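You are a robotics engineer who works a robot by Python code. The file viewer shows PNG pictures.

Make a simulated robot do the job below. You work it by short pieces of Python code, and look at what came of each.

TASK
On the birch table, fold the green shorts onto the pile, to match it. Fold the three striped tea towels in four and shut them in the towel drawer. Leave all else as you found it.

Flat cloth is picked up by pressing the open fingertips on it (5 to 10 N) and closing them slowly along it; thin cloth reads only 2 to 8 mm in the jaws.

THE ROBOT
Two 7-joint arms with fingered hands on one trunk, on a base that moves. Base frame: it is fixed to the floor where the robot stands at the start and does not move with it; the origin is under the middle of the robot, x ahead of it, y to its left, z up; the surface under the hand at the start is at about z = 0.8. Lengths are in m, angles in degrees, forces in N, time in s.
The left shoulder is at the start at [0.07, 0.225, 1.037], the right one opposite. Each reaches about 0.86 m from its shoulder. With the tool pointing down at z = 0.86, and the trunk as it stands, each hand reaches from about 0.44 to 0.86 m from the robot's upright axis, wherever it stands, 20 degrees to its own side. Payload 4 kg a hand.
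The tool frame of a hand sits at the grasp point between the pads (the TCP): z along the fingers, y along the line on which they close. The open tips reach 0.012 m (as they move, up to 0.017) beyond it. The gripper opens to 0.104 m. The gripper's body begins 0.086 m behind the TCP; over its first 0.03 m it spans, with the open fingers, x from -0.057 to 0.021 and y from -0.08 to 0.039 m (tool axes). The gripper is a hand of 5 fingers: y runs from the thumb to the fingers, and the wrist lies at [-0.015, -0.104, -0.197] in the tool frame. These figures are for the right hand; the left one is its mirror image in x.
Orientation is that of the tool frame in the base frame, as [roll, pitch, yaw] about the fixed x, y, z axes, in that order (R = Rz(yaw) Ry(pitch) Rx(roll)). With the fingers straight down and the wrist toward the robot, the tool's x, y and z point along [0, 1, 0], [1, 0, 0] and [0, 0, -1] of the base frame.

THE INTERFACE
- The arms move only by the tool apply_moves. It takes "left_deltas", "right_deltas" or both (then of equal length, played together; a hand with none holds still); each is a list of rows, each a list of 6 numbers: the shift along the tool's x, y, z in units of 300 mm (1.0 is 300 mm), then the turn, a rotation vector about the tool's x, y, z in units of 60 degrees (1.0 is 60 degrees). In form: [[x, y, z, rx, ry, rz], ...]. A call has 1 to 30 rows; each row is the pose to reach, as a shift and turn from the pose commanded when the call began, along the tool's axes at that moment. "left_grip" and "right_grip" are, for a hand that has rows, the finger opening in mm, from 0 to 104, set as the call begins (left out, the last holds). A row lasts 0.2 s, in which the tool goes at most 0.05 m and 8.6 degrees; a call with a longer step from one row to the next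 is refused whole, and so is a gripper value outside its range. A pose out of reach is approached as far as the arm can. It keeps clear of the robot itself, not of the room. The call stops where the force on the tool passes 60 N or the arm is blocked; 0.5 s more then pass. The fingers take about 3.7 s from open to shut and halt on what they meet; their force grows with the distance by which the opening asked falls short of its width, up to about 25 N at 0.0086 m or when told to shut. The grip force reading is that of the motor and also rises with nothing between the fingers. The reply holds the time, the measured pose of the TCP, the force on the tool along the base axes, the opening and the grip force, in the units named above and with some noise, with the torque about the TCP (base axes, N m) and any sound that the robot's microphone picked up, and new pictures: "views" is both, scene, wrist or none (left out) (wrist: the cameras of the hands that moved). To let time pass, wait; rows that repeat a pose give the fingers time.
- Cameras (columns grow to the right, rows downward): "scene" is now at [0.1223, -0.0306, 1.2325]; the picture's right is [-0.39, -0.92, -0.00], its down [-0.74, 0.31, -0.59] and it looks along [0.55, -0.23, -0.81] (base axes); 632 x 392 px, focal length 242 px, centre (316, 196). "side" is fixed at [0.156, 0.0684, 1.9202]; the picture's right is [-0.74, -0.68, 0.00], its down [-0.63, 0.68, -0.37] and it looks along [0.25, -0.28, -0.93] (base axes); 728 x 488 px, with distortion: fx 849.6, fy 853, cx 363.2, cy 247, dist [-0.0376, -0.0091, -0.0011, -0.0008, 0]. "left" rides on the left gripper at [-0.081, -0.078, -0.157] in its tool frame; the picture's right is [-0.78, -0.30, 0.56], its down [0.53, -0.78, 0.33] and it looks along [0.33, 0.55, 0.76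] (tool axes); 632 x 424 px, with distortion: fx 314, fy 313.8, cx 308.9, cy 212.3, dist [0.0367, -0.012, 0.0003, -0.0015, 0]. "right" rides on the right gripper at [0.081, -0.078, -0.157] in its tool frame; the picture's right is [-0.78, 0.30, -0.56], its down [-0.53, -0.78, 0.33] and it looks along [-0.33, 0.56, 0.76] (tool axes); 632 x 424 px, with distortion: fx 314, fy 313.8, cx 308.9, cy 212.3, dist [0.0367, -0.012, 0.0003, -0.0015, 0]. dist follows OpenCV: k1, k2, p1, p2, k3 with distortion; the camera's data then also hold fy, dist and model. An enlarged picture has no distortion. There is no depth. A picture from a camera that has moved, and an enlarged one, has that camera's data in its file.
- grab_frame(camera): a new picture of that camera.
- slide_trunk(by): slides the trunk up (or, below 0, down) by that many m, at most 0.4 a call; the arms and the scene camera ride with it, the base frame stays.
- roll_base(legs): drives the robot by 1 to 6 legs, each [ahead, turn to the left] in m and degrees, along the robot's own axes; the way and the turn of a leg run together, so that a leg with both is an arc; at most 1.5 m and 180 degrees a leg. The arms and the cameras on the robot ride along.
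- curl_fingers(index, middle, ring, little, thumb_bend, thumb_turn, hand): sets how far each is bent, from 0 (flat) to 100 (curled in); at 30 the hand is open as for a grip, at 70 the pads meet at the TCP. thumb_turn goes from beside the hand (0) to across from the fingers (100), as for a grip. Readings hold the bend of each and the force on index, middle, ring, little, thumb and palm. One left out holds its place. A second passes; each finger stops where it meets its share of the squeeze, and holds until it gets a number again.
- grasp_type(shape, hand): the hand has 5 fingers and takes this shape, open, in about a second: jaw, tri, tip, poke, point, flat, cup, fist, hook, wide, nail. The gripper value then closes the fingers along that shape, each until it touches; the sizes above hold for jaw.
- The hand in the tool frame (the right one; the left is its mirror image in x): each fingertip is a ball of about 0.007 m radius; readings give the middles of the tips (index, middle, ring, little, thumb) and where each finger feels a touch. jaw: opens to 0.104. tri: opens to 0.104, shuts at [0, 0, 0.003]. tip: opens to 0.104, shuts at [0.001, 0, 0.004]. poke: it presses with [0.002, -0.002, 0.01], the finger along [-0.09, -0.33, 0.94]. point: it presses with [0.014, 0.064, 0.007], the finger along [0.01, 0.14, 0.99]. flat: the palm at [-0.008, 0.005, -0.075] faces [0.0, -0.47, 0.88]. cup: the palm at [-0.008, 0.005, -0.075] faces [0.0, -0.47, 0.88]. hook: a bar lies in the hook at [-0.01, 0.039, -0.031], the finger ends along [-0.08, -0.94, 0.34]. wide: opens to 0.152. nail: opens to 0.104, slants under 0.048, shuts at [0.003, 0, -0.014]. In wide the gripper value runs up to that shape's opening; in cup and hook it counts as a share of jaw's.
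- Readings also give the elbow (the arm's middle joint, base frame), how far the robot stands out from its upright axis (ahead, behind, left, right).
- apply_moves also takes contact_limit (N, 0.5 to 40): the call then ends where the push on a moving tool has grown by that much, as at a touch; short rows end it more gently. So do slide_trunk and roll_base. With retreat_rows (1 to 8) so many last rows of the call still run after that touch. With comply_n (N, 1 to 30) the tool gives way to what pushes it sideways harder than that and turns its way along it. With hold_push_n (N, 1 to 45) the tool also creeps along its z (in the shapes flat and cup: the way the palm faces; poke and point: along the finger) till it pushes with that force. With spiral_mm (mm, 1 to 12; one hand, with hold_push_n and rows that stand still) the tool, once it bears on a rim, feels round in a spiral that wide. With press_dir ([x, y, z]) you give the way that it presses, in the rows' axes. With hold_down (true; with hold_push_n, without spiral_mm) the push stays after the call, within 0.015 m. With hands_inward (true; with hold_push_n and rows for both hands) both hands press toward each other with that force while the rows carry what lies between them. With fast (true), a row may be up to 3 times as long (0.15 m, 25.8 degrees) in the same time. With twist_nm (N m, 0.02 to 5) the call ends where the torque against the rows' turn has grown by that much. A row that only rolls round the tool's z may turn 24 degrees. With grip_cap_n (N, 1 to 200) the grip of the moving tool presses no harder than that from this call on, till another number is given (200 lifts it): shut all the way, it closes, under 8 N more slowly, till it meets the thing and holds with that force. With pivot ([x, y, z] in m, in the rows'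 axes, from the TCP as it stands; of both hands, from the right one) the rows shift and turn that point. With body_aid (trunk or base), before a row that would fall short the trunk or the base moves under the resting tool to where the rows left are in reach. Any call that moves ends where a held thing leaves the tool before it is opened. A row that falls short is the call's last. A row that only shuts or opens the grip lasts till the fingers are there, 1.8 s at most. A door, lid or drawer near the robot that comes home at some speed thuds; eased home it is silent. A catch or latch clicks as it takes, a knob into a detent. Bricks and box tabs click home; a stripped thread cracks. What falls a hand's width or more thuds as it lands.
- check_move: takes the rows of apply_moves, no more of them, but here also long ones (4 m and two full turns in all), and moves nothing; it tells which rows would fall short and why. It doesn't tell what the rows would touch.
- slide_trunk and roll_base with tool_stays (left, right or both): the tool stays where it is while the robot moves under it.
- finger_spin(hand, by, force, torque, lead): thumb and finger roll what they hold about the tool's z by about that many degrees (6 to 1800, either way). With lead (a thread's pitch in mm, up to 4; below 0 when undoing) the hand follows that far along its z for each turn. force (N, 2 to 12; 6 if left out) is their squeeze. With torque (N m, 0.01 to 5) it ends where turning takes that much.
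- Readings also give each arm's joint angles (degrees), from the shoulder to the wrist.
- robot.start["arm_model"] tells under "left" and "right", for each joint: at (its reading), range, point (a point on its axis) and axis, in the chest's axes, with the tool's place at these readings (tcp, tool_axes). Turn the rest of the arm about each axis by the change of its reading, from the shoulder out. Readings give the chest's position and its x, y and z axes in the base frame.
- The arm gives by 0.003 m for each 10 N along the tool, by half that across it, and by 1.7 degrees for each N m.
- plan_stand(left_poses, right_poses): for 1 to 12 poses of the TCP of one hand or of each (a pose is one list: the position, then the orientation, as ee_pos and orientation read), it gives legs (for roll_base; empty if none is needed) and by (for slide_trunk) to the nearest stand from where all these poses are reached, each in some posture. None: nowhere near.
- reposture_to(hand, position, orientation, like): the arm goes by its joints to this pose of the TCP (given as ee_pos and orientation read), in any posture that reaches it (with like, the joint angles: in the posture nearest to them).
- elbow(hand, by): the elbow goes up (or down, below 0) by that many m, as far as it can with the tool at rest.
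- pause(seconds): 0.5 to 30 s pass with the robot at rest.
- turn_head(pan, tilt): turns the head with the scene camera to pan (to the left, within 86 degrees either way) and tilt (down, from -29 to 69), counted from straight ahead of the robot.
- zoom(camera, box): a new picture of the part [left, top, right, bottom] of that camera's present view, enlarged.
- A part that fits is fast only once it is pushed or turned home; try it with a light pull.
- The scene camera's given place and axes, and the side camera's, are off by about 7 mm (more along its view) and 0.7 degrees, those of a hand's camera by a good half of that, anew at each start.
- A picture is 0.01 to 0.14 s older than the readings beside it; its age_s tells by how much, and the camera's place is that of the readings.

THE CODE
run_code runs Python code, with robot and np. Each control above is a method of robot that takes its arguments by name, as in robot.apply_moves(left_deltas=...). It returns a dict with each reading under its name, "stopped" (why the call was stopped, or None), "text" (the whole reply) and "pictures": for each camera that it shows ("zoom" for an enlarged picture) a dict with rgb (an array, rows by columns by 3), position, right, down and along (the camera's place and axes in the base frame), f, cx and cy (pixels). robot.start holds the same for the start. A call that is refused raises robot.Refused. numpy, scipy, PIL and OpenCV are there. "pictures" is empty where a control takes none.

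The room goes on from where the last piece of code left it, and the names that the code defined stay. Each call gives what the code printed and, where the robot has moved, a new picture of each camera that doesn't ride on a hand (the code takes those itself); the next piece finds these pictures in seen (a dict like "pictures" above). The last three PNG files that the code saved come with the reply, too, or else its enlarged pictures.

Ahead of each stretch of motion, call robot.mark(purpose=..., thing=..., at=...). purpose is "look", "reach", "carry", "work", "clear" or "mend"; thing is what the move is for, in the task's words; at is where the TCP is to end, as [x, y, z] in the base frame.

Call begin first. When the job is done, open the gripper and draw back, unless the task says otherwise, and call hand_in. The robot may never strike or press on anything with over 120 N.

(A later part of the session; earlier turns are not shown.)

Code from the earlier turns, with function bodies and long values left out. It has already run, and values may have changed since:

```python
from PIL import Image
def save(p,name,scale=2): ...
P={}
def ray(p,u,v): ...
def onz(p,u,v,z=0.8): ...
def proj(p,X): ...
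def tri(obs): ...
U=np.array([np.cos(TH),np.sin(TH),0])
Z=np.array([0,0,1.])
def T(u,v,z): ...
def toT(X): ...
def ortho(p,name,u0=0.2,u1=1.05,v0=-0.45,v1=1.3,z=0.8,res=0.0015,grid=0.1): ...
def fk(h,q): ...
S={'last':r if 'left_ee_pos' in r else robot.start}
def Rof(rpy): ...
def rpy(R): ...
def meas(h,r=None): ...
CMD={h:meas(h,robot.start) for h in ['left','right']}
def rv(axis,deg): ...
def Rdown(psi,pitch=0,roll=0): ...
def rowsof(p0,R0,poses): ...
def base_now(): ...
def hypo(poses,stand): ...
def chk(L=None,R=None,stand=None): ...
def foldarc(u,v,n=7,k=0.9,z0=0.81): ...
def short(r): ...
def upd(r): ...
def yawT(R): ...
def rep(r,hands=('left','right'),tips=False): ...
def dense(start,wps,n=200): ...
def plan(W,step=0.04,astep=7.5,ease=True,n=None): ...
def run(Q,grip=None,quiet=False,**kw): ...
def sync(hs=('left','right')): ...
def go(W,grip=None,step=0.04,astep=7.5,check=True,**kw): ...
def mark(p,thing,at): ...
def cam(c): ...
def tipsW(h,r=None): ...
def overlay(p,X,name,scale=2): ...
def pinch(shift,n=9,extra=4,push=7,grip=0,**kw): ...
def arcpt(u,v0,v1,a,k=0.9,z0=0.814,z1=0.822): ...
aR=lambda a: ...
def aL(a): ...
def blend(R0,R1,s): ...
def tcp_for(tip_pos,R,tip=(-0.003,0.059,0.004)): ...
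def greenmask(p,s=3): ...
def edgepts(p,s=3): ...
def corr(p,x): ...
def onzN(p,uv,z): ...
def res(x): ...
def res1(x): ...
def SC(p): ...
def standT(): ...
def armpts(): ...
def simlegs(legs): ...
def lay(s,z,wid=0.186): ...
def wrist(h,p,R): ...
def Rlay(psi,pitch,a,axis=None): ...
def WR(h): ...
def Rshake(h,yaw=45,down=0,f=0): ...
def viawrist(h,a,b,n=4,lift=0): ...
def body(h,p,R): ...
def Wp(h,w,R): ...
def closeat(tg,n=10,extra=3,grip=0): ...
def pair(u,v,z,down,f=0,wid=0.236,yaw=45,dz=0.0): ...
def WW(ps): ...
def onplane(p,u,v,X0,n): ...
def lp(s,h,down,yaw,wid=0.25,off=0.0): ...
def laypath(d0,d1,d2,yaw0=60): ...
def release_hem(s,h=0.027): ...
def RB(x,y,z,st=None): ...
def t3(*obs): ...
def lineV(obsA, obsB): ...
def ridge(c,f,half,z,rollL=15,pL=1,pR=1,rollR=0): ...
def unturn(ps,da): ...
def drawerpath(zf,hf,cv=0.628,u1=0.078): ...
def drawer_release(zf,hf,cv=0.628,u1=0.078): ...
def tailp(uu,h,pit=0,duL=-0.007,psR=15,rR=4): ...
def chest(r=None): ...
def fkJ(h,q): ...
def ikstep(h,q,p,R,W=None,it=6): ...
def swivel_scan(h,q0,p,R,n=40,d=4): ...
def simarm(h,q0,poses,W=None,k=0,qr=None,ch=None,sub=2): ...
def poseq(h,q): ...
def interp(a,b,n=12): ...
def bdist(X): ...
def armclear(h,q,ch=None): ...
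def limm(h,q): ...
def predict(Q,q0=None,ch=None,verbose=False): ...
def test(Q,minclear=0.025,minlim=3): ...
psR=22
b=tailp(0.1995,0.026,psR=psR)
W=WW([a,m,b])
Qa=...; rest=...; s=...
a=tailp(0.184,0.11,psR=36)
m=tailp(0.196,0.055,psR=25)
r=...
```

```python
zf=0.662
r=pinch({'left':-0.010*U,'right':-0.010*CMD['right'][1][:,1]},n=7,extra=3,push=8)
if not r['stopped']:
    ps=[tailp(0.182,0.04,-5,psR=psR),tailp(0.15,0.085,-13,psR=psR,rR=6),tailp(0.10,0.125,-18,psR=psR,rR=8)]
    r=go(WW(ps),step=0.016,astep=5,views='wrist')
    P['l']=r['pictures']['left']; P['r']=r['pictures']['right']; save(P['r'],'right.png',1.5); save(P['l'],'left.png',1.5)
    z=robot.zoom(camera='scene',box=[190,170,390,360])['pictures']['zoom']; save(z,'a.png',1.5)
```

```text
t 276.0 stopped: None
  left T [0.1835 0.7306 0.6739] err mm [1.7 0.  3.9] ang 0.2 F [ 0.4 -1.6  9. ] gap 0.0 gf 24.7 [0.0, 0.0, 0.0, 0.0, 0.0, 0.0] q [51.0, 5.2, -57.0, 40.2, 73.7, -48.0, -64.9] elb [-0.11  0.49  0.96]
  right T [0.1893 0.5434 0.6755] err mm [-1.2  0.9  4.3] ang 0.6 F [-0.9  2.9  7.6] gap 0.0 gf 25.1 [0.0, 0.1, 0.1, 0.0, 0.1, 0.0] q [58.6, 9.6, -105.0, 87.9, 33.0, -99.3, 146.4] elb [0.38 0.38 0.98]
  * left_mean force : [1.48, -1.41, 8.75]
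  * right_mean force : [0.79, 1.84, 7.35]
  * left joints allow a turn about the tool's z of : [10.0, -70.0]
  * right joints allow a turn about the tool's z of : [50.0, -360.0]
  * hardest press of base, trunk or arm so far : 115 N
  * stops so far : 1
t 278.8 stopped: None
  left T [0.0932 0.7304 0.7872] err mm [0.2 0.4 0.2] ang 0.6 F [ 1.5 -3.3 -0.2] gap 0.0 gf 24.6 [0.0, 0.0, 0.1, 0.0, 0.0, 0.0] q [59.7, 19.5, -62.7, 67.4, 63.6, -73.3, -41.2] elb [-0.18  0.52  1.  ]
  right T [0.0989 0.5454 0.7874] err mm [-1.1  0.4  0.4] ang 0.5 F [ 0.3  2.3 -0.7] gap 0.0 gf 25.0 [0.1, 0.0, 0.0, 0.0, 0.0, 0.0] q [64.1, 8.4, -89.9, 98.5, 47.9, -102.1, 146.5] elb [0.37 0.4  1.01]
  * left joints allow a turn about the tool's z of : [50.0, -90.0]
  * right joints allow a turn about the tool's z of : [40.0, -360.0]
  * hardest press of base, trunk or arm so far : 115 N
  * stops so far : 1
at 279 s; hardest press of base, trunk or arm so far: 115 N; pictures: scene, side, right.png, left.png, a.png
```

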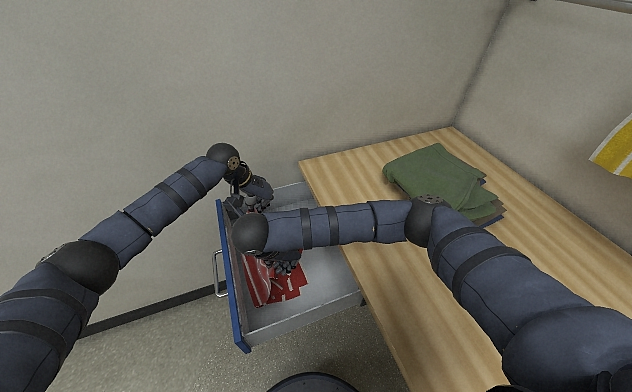

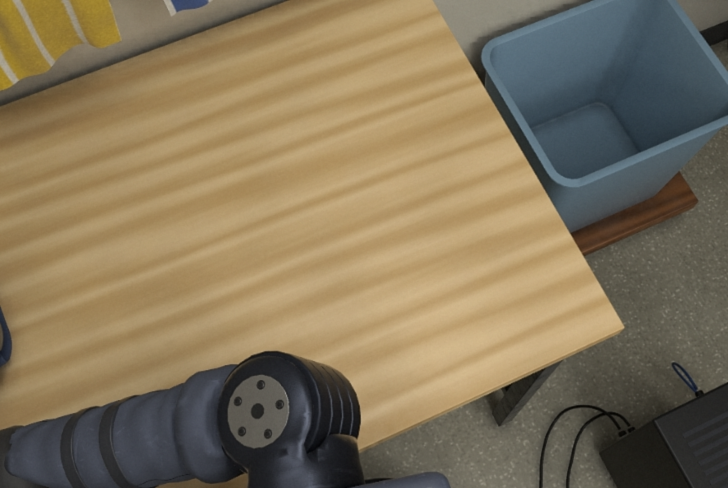

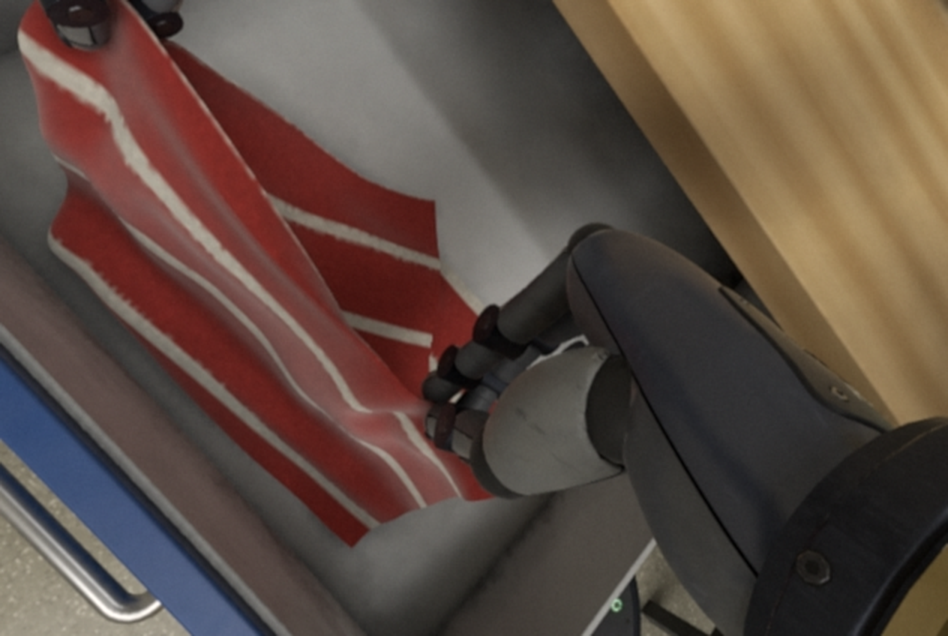

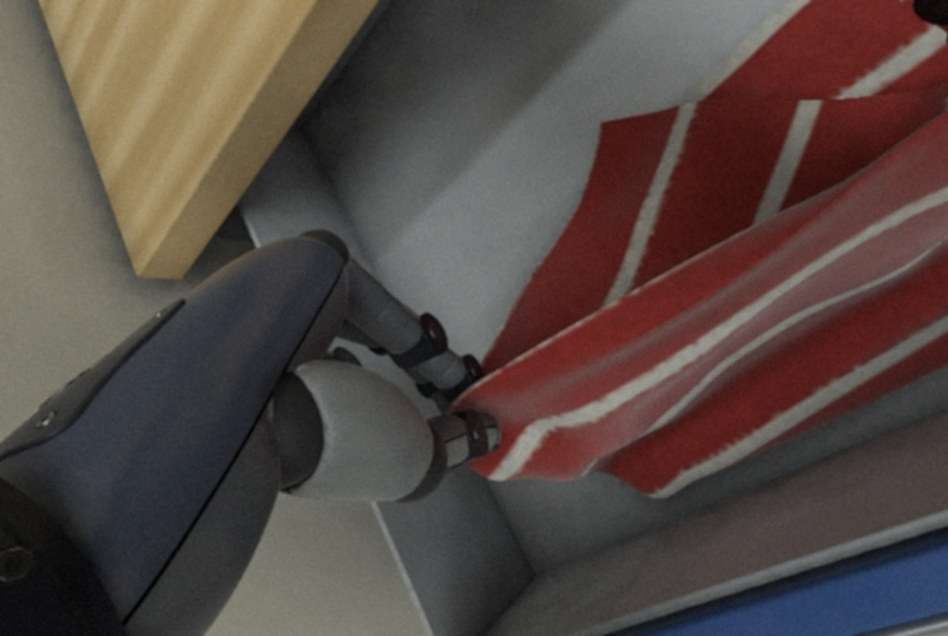

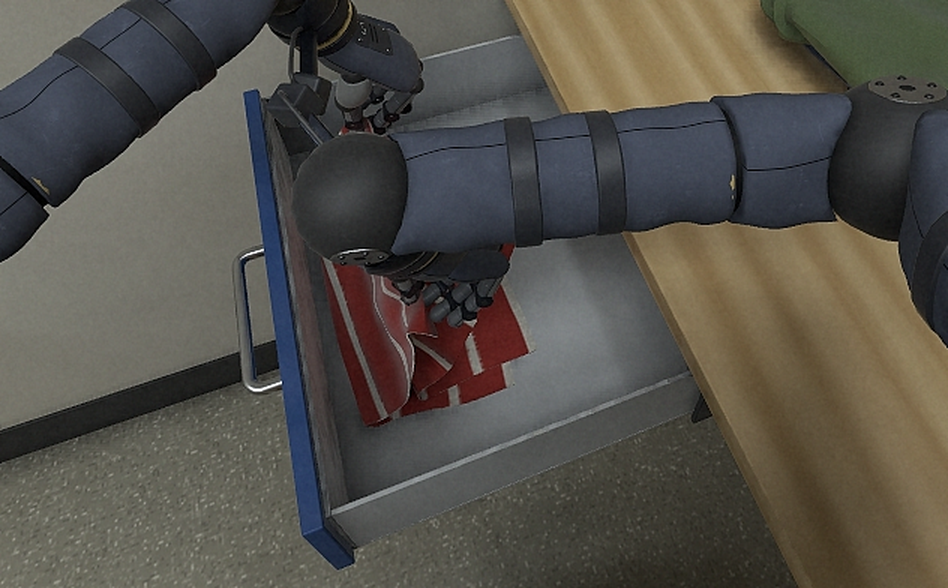

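```python
kw=dict(u0=-0.02,u1=0.28,v0=0.42,v1=0.82,z=0.667,res=0.0007,grid=0.05)
a_=ortho(SC(z),None,**kw); b_=ortho(P['r'],None,**kw); c_=ortho(P['l'],None,**kw)
Image.fromarray(np.vstack([np.hstack([a_,b_]),np.hstack([c_,c_*0])])).save('o.png')
z2=robot.zoom(camera='scene',box=[235,240,325,315])['pictures']['zoom']; save(z2,'a.png',1.6)
print(t3((P['l'],1.5,603,122),(P['r'],1.5,434,201)), t3((P['l'],1.5,688,104),(P['r'],1.5,439,264)), t3((P['l'],1.5,812,100),(P['r'],1.5,431,340)))
```

```text
(array([0.1874, 0.6269, 0.7036]), array([0.0012, 0.0012])) (array([0.1638, 0.5952, 0.7037]), array([0.0012, 0.0012])) (array([0.1284, 0.564 , 0.7064]), array([0.0016, 0.0016]))
at 279 s; hardest press of base, trunk or arm so far: 115 N; pictures: o.png, a.png
```

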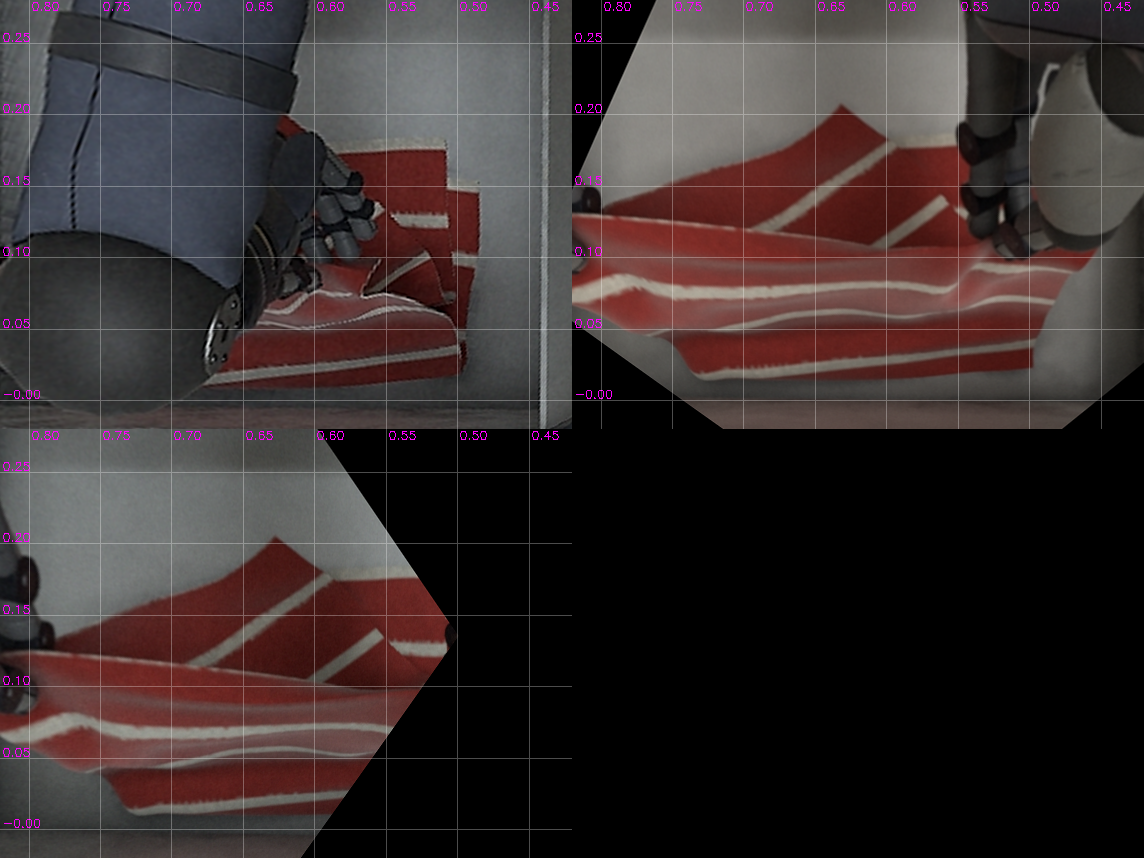

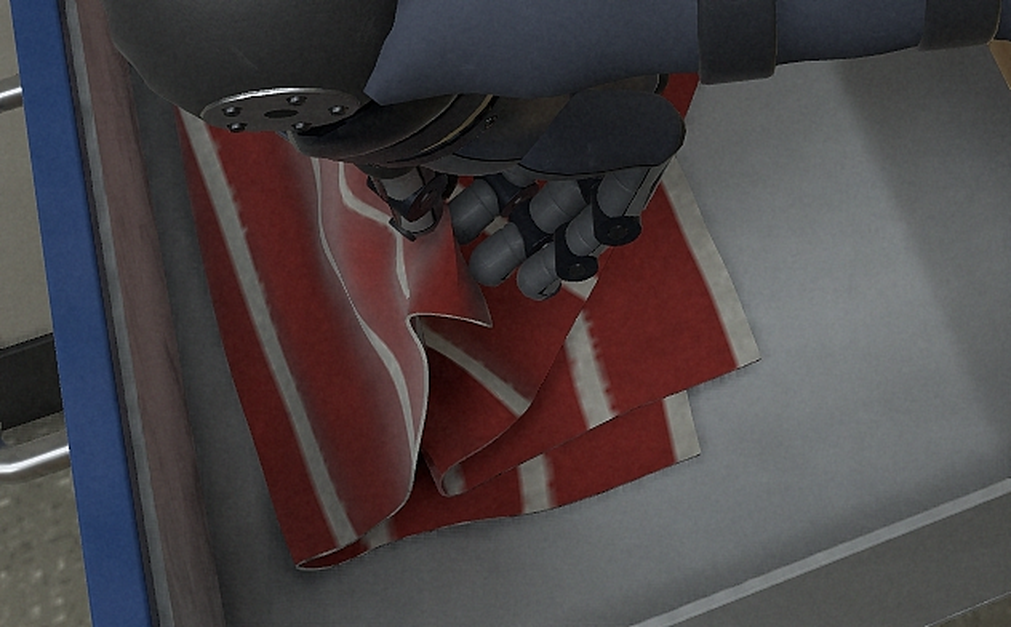

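```python
L=[tailp(0.15,0.082,-13)[0],tailp(0.185,0.045,-7)[0],tailp(0.20,0.024,-3)[0]]
Rr=[tailp(0.12,0.115,-17,psR=psR,rR=8)[1],tailp(0.145,0.095,-14,psR=psR,rR=6)[1],tailp(0.17,0.07,-11,psR=psR,rR=5)[1]]
mark('mend','red striped tea towel',tailp(0.195,0.02)[1][0])
r=go({'left':L,'right':Rr},step=0.016,astep=5,views='wrist')
def shots(r=None,box=[190,170,390,360],s=1.5):
    global z
    pics=(r or {}).get('pictures',{})
    P['l']=pics.get('left') or cam('left'); P['r']=pics.get('right') or cam('right'); save(P['r'],'right.png',1.5); save(P['l'],'left.png',1.5)
    z=robot.zoom(camera='scene',box=box)['pictures']['zoom']; save(z,'a.png',s)
shots(r,[225,215,345,320])
```

```text
t 282.0 stopped: None
  left T [0.1931 0.7294 0.6856] err mm [ 0.1 -0.6 -0.4] ang 0.5 F [-1.9 -3.4  3. ] gap 0.0 gf 25.0 [0.0, 0.1, 0.0, 0.0, 0.0, 0.0] q [52.7, 3.7, -57.6, 41.1, 68.3, -51.0, -58.8] elb [-0.1   0.49  0.96]
  right T [0.1707 0.5456 0.7322] err mm [0.7 0.6 0.2] ang 0.6 F [ 0.3  3.5 -0.1] gap 0.0 gf 25.1 [0.0, 0.0, 0.0, 0.0, 0.0, 0.1] q [62.4, 14.5, -96.4, 96.7, 42.3, -98.7, 142.8] elb [0.41 0.38 1.  ]
  * left joints allow a turn about the tool's z of : [10.0, -70.0]
  * right joints allow a turn about the tool's z of : [50.0, -360.0]
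  * hardest press of base, trunk or arm so far : 115 N
  * stops so far : 1
at 282 s; hardest press of base, trunk or arm so far: 115 N; pictures: scene, side, right.png, left.png, a.png
```

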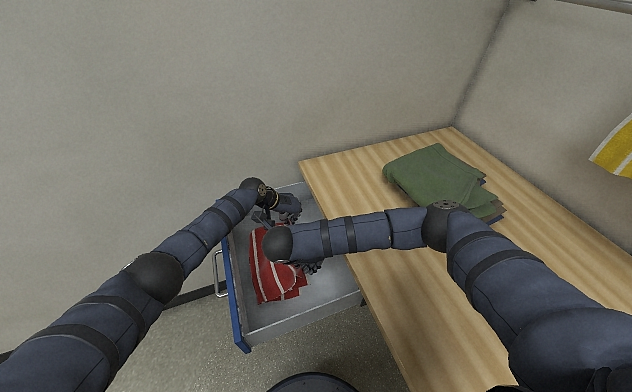

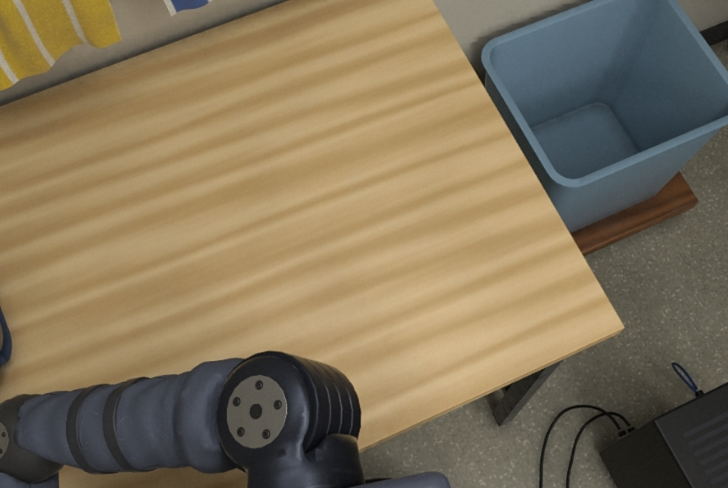

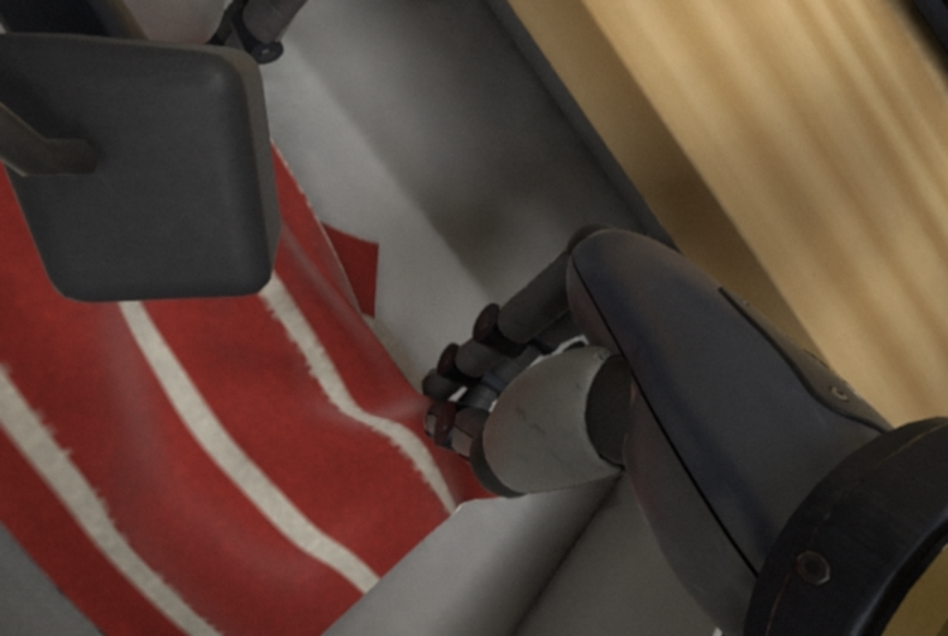

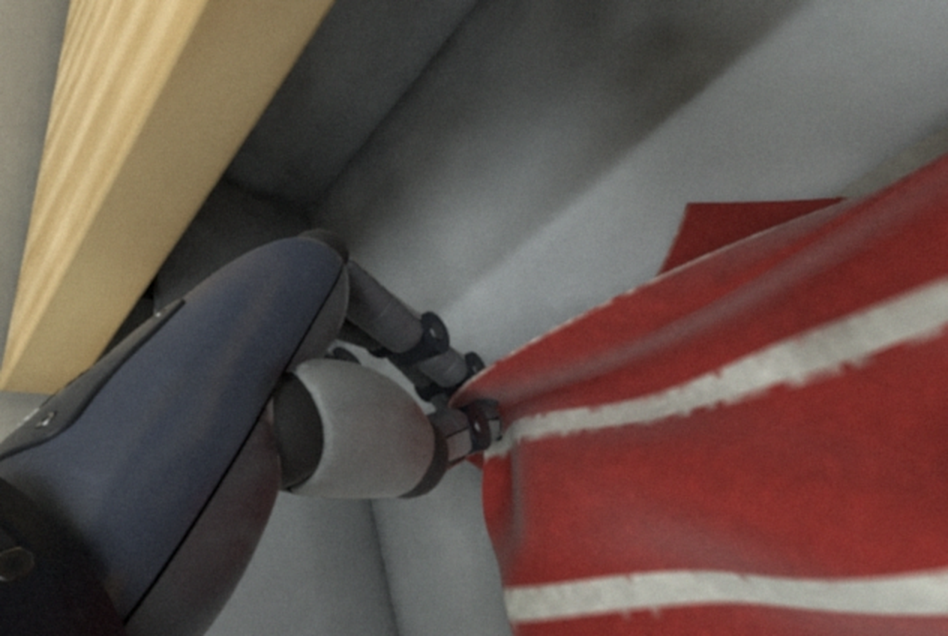

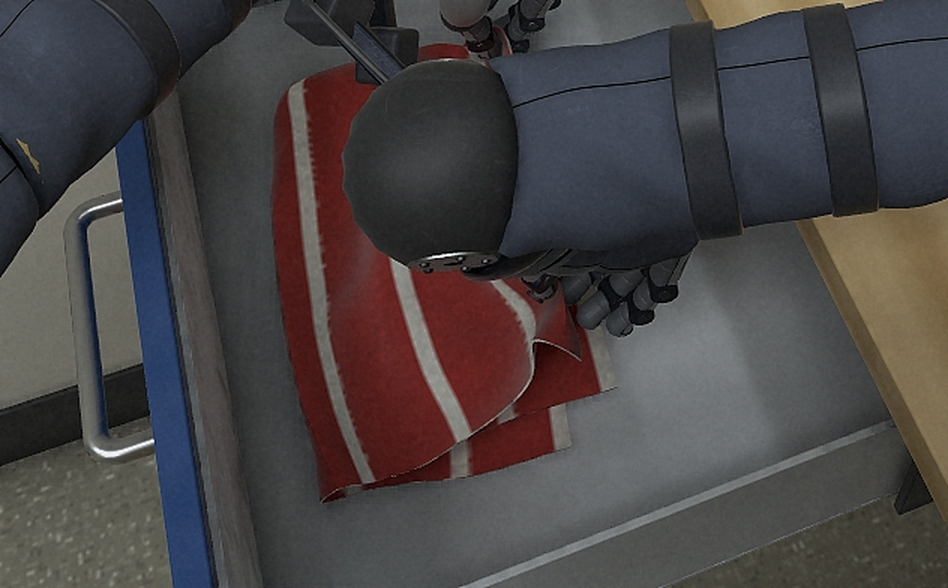

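```python
print(t3((P['l'],1.5,687,203),(P['r'],1.5,378,243)))
kw=dict(u0=0.0,u1=0.26,v0=0.46,v1=0.78,z=0.665,res=0.0005,grid=0.02)
a_=ortho(SC(z),None,**kw); b_=ortho(P['r'],None,**kw); c_=ortho(P['l'],None,**kw)
Image.fromarray(np.vstack([np.hstack([a_,b_]),np.hstack([c_,c_*0])])).save('o.png')
```

```text
(array([0.214 , 0.6237, 0.674 ]), array([0.0018, 0.0018]))
at 282 s; hardest press of base, trunk or arm so far: 115 N; pictures: o.png
```

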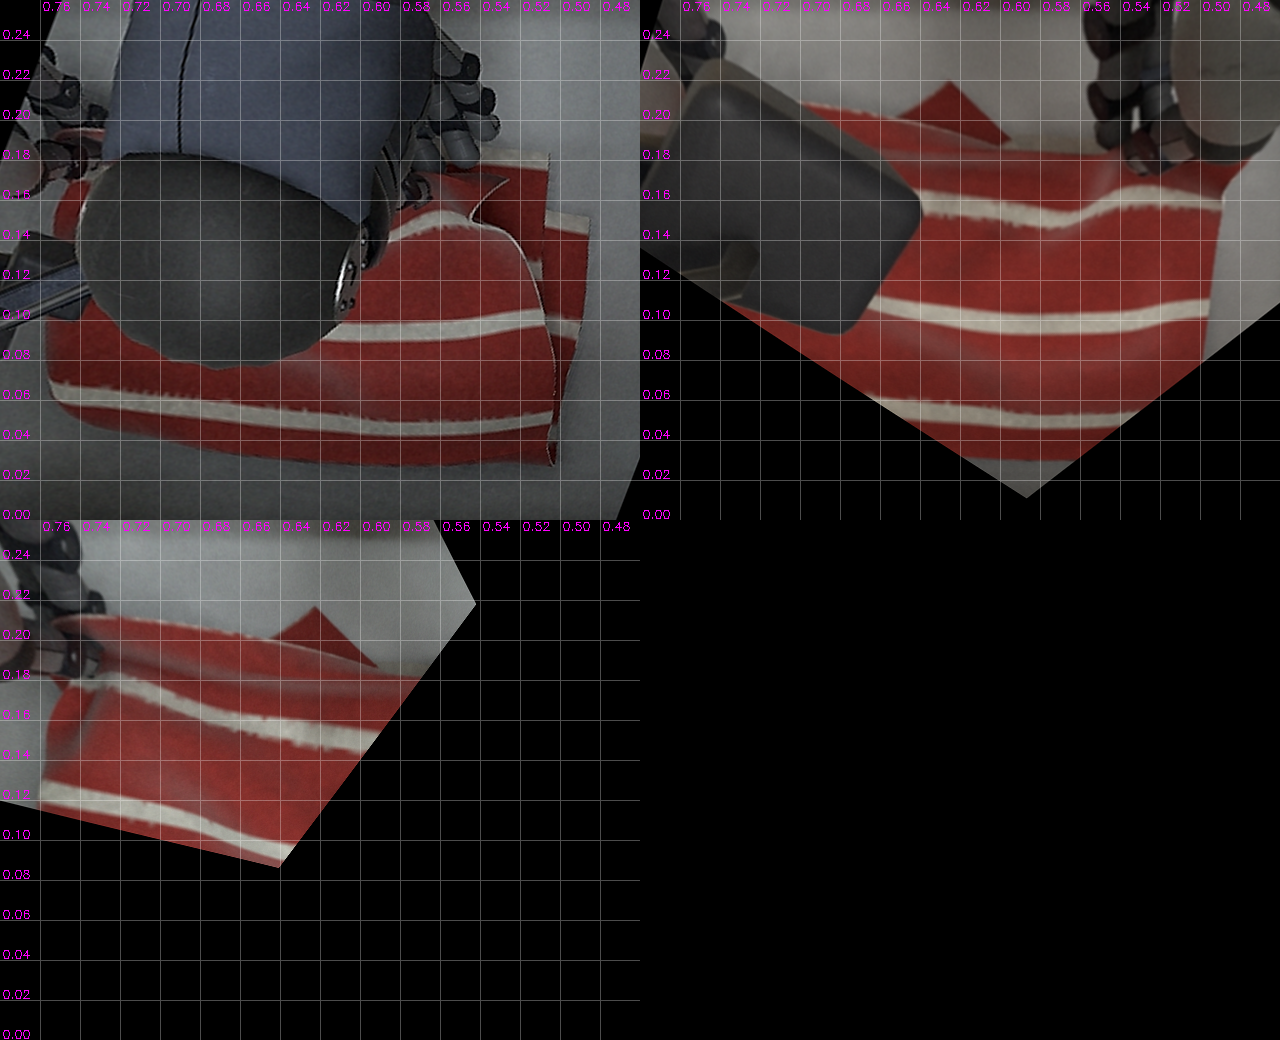

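```python
Ld=(T(0.176,0.729,zf+0.021),Rdown(0,-3,9)); Rd=(T(0.166,0.551,zf+0.021),Rdown(psR,-6,4))
mark('mend','red striped tea towel',Rd[0])
r=go({'left':[(T(0.183,0.729,zf+0.028),Rdown(0,-3,9)),Ld],'right':[(T(0.161,0.549,zf+0.05),Rdown(psR,-9,5)),Rd]},step=0.012,quiet=True)
if r is not None and not r['stopped']:
    Qo={h:[(CMD[h][0]+T(0.014,0,0.003)*min(1,(j+1)/4),CMD[h][1]) for j in range(5)] for h in ('left','right')}
    r=run(Qo,{'left':24,'right':24},quiet=True); print(r['stopped'])
    u,v,ph=standT()
    L=[(CMD['left'][0]+T(0.006,0,0.03),CMD['left'][1]),(T(0.15,0.725,0.78),Rdown(5,0,9)),(RB(0.56,0.13,0.88),Rdown(ph-45,5,5))]
    Rr=[(CMD['right'][0]+T(0.006,0,0.03),CMD['right'][1]),(T(0.188,0.55,0.735),Rdown(50,-4,0)),(T(0.195,0.57,0.735),Rdown(88,0,-5))]
    r=go({'left':L,'right':Rr},step=0.025,views='wrist'); print(S['pred'])
    shots(r,[225,205,345,320])
```

```text
None
t 288.1 stopped: None
  left T [0.05   0.6811 0.8805] err mm [0.7 1.8 0.5] ang 0.4 F [-0.3 -0.5 -1.5] gap 0.0246 gf 0.1 [0.1, 0.0, 0.1, 0.0, 0.0, 0.0] q [46.6, 40.7, -48.1, 106.8, 54.2, -65.9, 3.3] elb [-0.31  0.47  0.99]
  right T [0.1949 0.5699 0.7348] err mm [-0.1 -0.1 -0.2] ang 0.6 F [-0.2 -1.2  0.1] gap 0.0259 gf 0.1 [0.0, 0.0, 0.0, 0.0, 0.1, 0.1] q [77.2, 22.1, -116.9, 105.3, 27.8, -67.2, 95.1] elb [0.45 0.39 1.08]
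  * left joints allow a turn about the tool's z of : [180.0, -90.0]
  * right joints allow a turn about the tool's z of : [110.0, -60.0]
  * hardest press of base, trunk or arm so far : 115 N
  * stops so far : 1
{'left': {'clear': (0.052, 'dfar', 14), 'row': 0, 'lim': (28.3, 2), 'limrow': 0, 'q': array([ 46.,  41., -48., 107.,  53., -66.,   4.]), 'elb': array([-0.313,  0.465,  0.986]), 'minz': np.float64(0.967)}, 'right': {'clear': (0.03, 'table', 14), 'row': 12, 'lim': (16.1, 6), 'limrow': 1, 'q': array([  77.,   22., -117.,  105.,   27.,  -67.,   96.]), 'elb': array([0.453, 0.39 , 1.077]), 'minz': np.float64(0.994)}}
at 288 s; hardest press of base, trunk or arm so far: 115 N; pictures: scene, side, right.png, left.png, a.png
```

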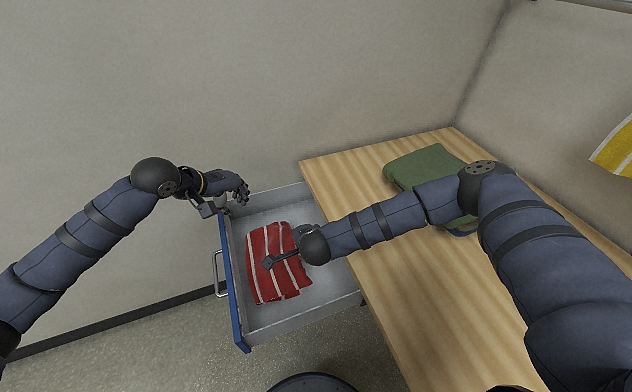

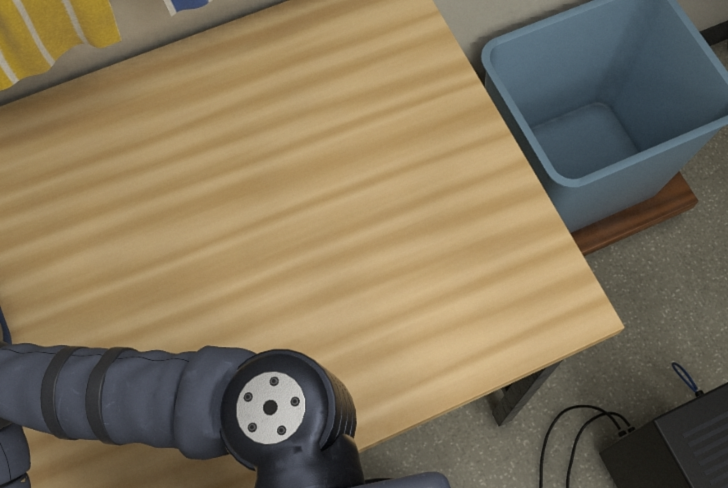

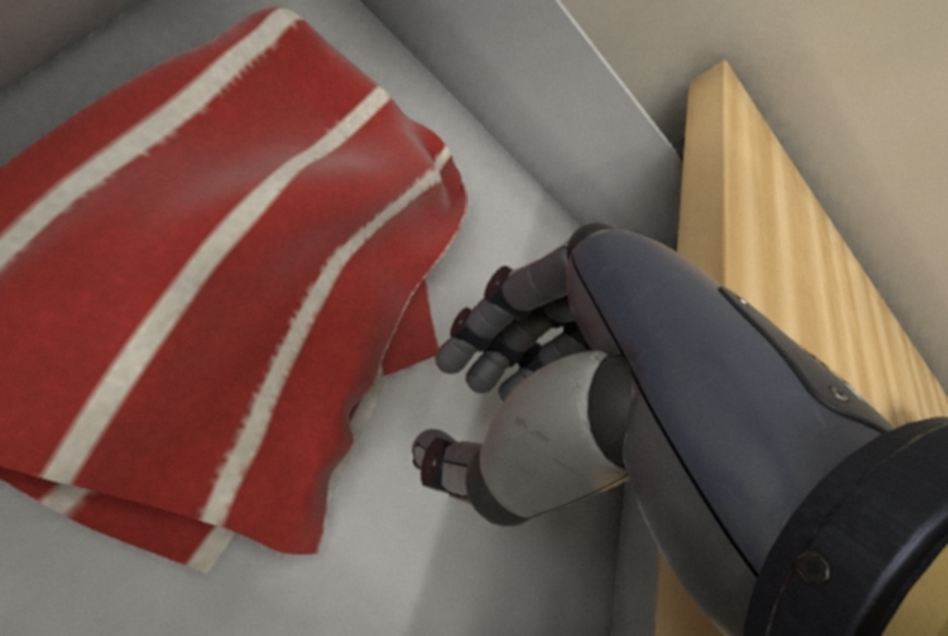

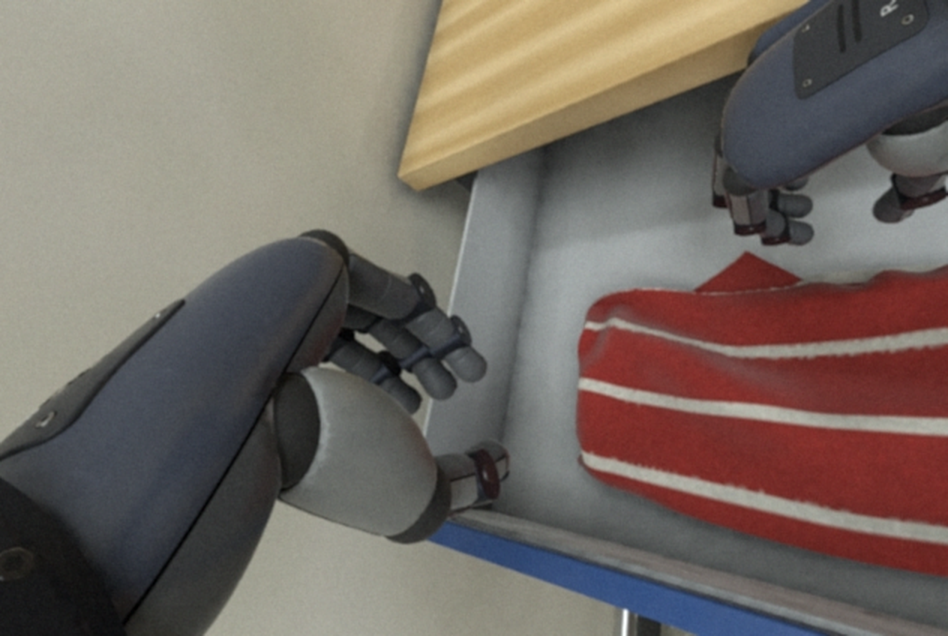

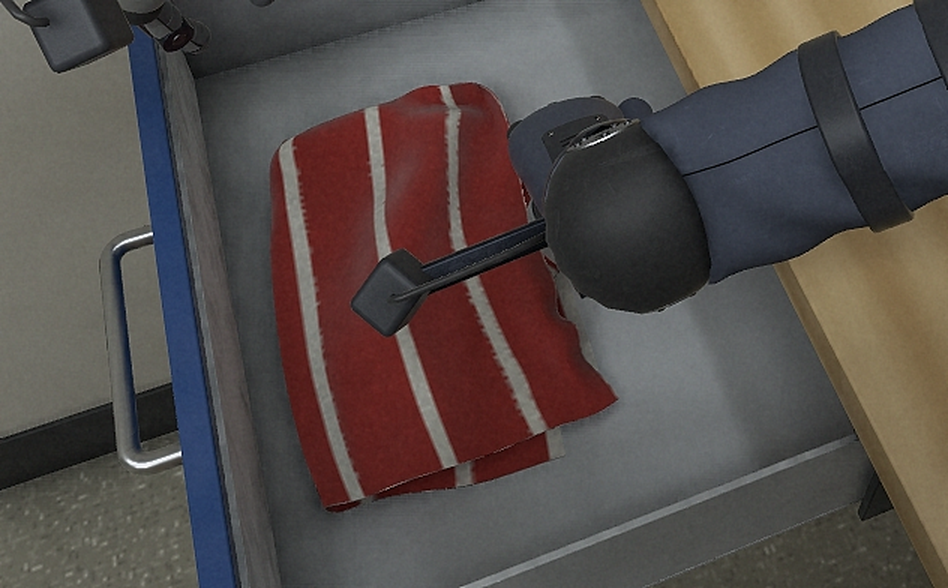

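```python
kw=dict(u0=0.0,u1=0.26,v0=0.46,v1=0.78,z=0.665,res=0.0005,grid=0.02)
a_=ortho(SC(z),None,**kw); b_=ortho(P['r'],None,**kw); c_=ortho(P['l'],None,**kw)
Image.fromarray(np.vstack([np.hstack([a_,b_]),np.hstack([c_,c_*0])])).save('o.png')
```

```text
at 288 s; hardest press of base, trunk or arm so far: 115 N; pictures: o.png
```

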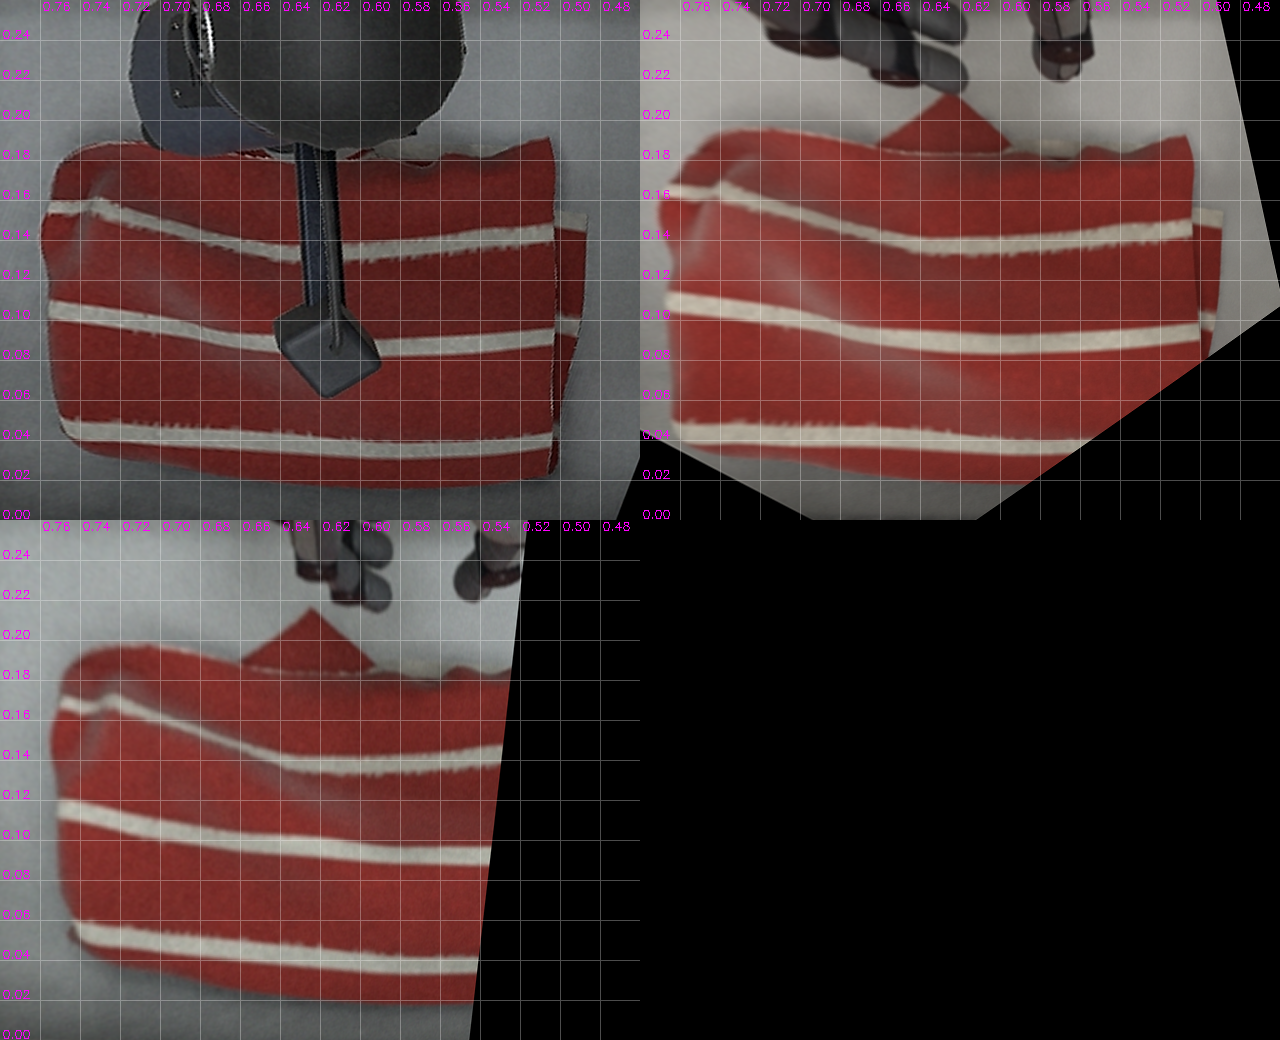

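```python
Rs=Rdown(90,-7,-5); tipI=np.array(S['last']['right_fingertips'][0]); print(tipI)
def tipat(uu,vv,zz,R=None): 
    R=Rs if R is None else R
    return (T(uu,vv,zz)-R@tipI,R)
mark('mend','red striped tea towel',tipat(0.202,0.535,0.67)[0])
Q=plan({'right':[tipat(0.199,0.622,0.70),tipat(0.2,0.627,0.678)]},step=0.015)
s=test({'right':Q['right']+[tipat(0.2,0.627,0.669),tipat(0.202,0.535,0.669)]},minclear=0.018); print(s,S['pred'])
if not s:
    r=run(Q,quiet=True)
    p,R=CMD['right']
    rows=[(p,R)]*6+[(p+T(0.0005,-0.009,0)*(i+1),R) for i in range(5)]
    r=run({'right':rows},hold_push_n=5,press_dir=list(map(float,R.T@-Z)),views='wrist'); rep(r,['right'],tips=True)
    shots(r,[225,205,345,320])
```

```text
[0.0054 0.019  0.0041]
{'right arm': {'clear': (0.013, 'table', 14), 'row': 7, 'lim': (26.3, 3), 'limrow': 7, 'q': array([  72.,   24., -121.,  105.,   26.,  -63.,   95.]), 'elb': array([0.461, 0.375, 1.049]), 'minz': np.float64(1.049)}} {'right': {'clear': (0.013, 'table', 14), 'row': 7, 'lim': (26.3, 3), 'limrow': 7, 'q': array([  72.,   24., -121.,  105.,   26.,  -63.,   95.]), 'elb': array([0.461, 0.375, 1.049]), 'minz': np.float64(1.049)}}
at 288 s; hardest press of base, trunk or arm so far: 115 N; pictures: scene, side
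```

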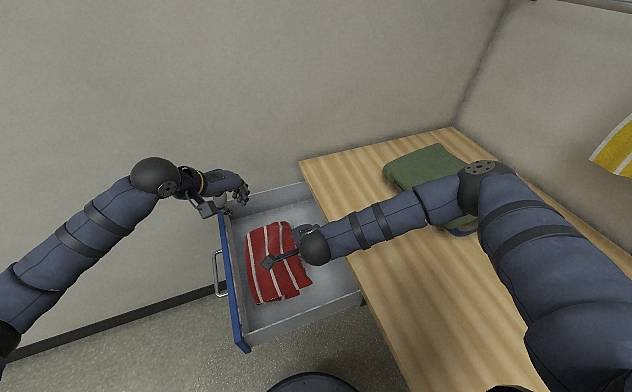

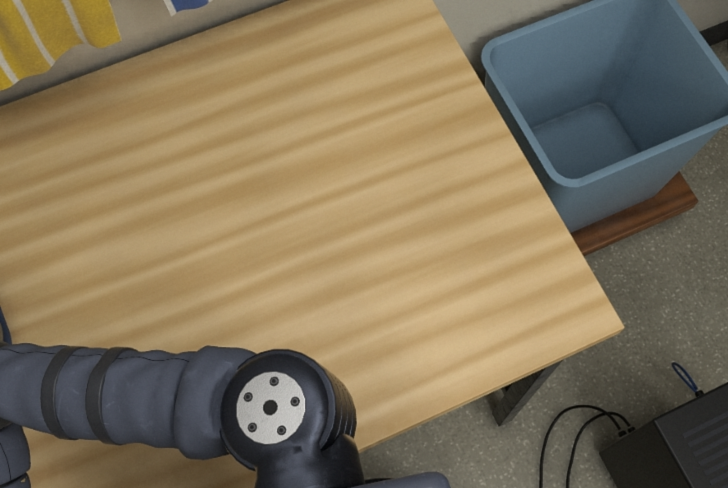

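```python
Rs=Rdown(90,-7,-13)
Q=plan({'right':[tipat(0.199,0.622,0.70),tipat(0.2,0.627,0.678)]},step=0.015)
s=test({'right':Q['right']+[tipat(0.2,0.627,0.669),tipat(0.202,0.535,0.669)]},minclear=0.02); print(s,S['pred'])
if not s:
    r=run(Q,quiet=True)
    p,R=CMD['right']
    rows=[(p,R)]*7+[(p+T(0.0004,-0.009,0)*(i+1),R) for i in range(5)]
    r=run({'right':rows},hold_push_n=5,press_dir=list(map(float,R.T@-Z)),views='wrist',quiet=True); rep(r,['right'],tips=True)
    shots(r,[225,205,345,320])
```

```text
{} {'right': {'clear': (0.026, 'table', 14), 'row': 7, 'lim': (24.2, 3), 'limrow': 7, 'q': array([  73.,   18., -123.,  103.,   28.,  -71.,   94.]), 'elb': array([0.434, 0.394, 1.051]), 'minz': np.float64(1.051)}}
t 292.5 stopped: None
  right T [0.2051 0.5641 0.6769] err mm [-0.8  1.   2.2] ang 0.0 F [0.8 1.9 4.3] gap 0.025 gf 0.0 [0.3, 0.0, 0.0, 0.1, 0.1, 0.0] q [72.6, 16.5, -119.2, 94.2, 32.2, -66.0, 86.4] elb [0.42 0.4  1.05]
    tips [[np.float64(0.201), np.float64(0.582), np.float64(0.669)], [np.float64(0.216), np.float64(0.582), np.float64(0.674)], [np.float64(0.232), np.float64(0.585), np.float64(0.679)], [np.float64(0.244), np.float64(0.587), np.float64(0.696)], [np.float64(0.206), np.float64(0.544), np.float64(0.676)]]
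  * right joints allow a turn about the tool's z of : [110.0, -50.0]
  * hardest press of base, trunk or arm so far : 115 N
  * stops so far : 1
at 293 s; hardest press of base, trunk or arm so far: 115 N; pictures: scene, side, right.png, left.png, a.png
```

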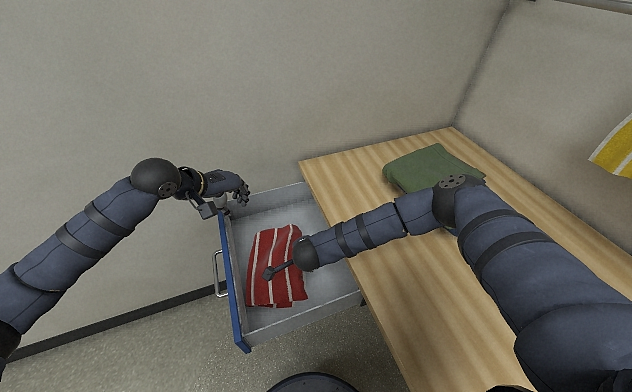

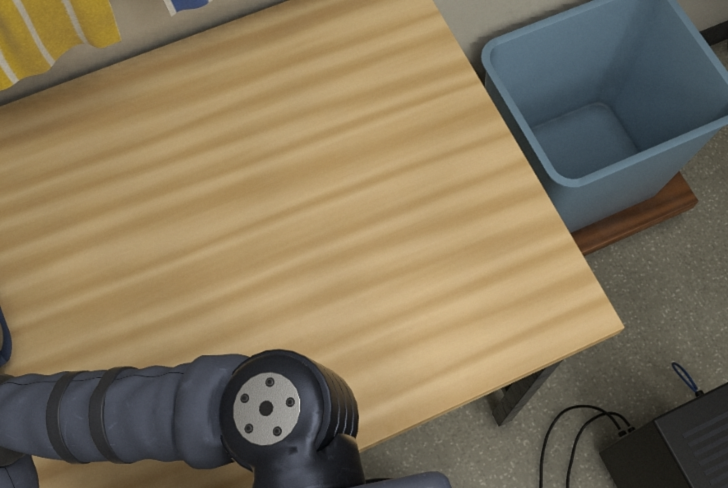

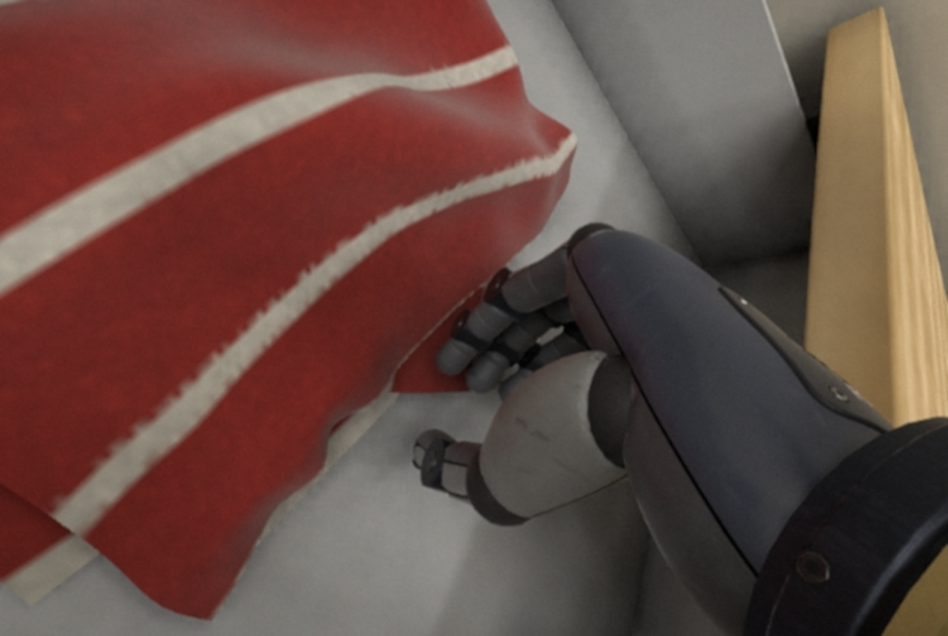

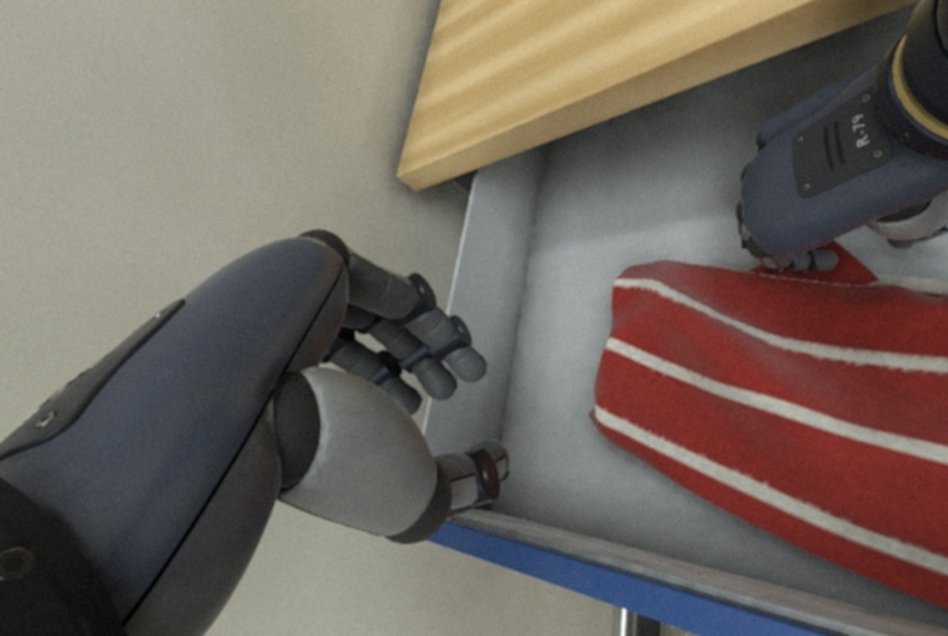

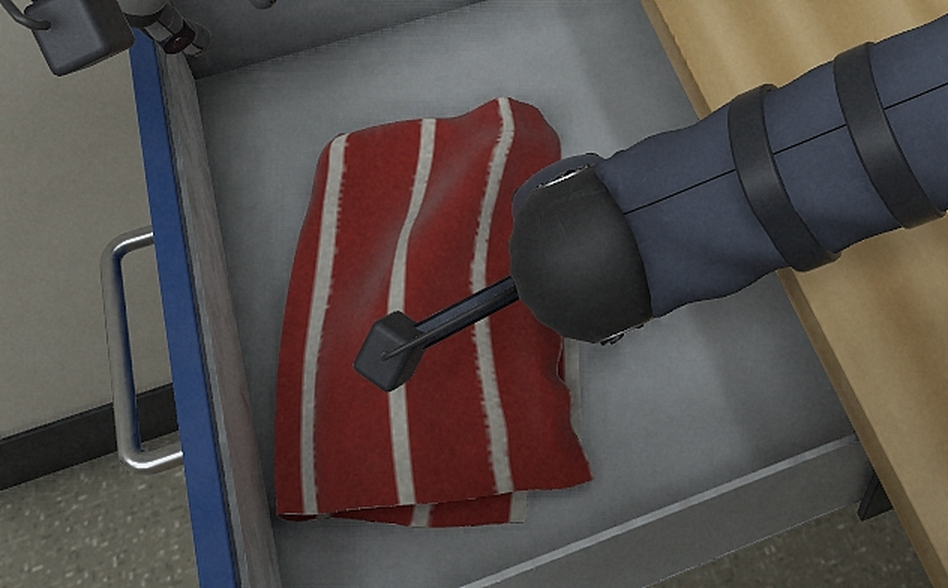

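```python
kw=dict(u0=-0.02,u1=0.26,v0=0.44,v1=0.78,z=0.668,res=0.0005,grid=0.02)
a_=ortho(SC(z),None,**kw); b_=ortho(P['r'],None,**kw); c_=ortho(P['l'],None,**kw)
Image.fromarray(np.vstack([np.hstack([a_,b_]),np.hstack([c_,c_*0])])).save('o.png')
print(t3((SC(z),1.5,505,99),(P['l'],1.5,614,283),(P['r'],1.5,573,140)), t3((SC(z),1.5,429,119),(P['l'],1.5,608,343),(P['r'],1.5,514,55)), t3((SC(z),1.5,340,135),(P['l'],1.5,597,412)))
```

```text
(array([0.1905, 0.7105, 0.6921]), array([0.0014, 0.0012, 0.001 ])) (array([0.1406, 0.7145, 0.6883]), array([0.0025, 0.0011, 0.0016])) (array([0.082 , 0.7077, 0.7114]), array([0.0006, 0.0006]))
at 293 s; hardest press of base, trunk or arm so far: 115 N; pictures: o.png
```

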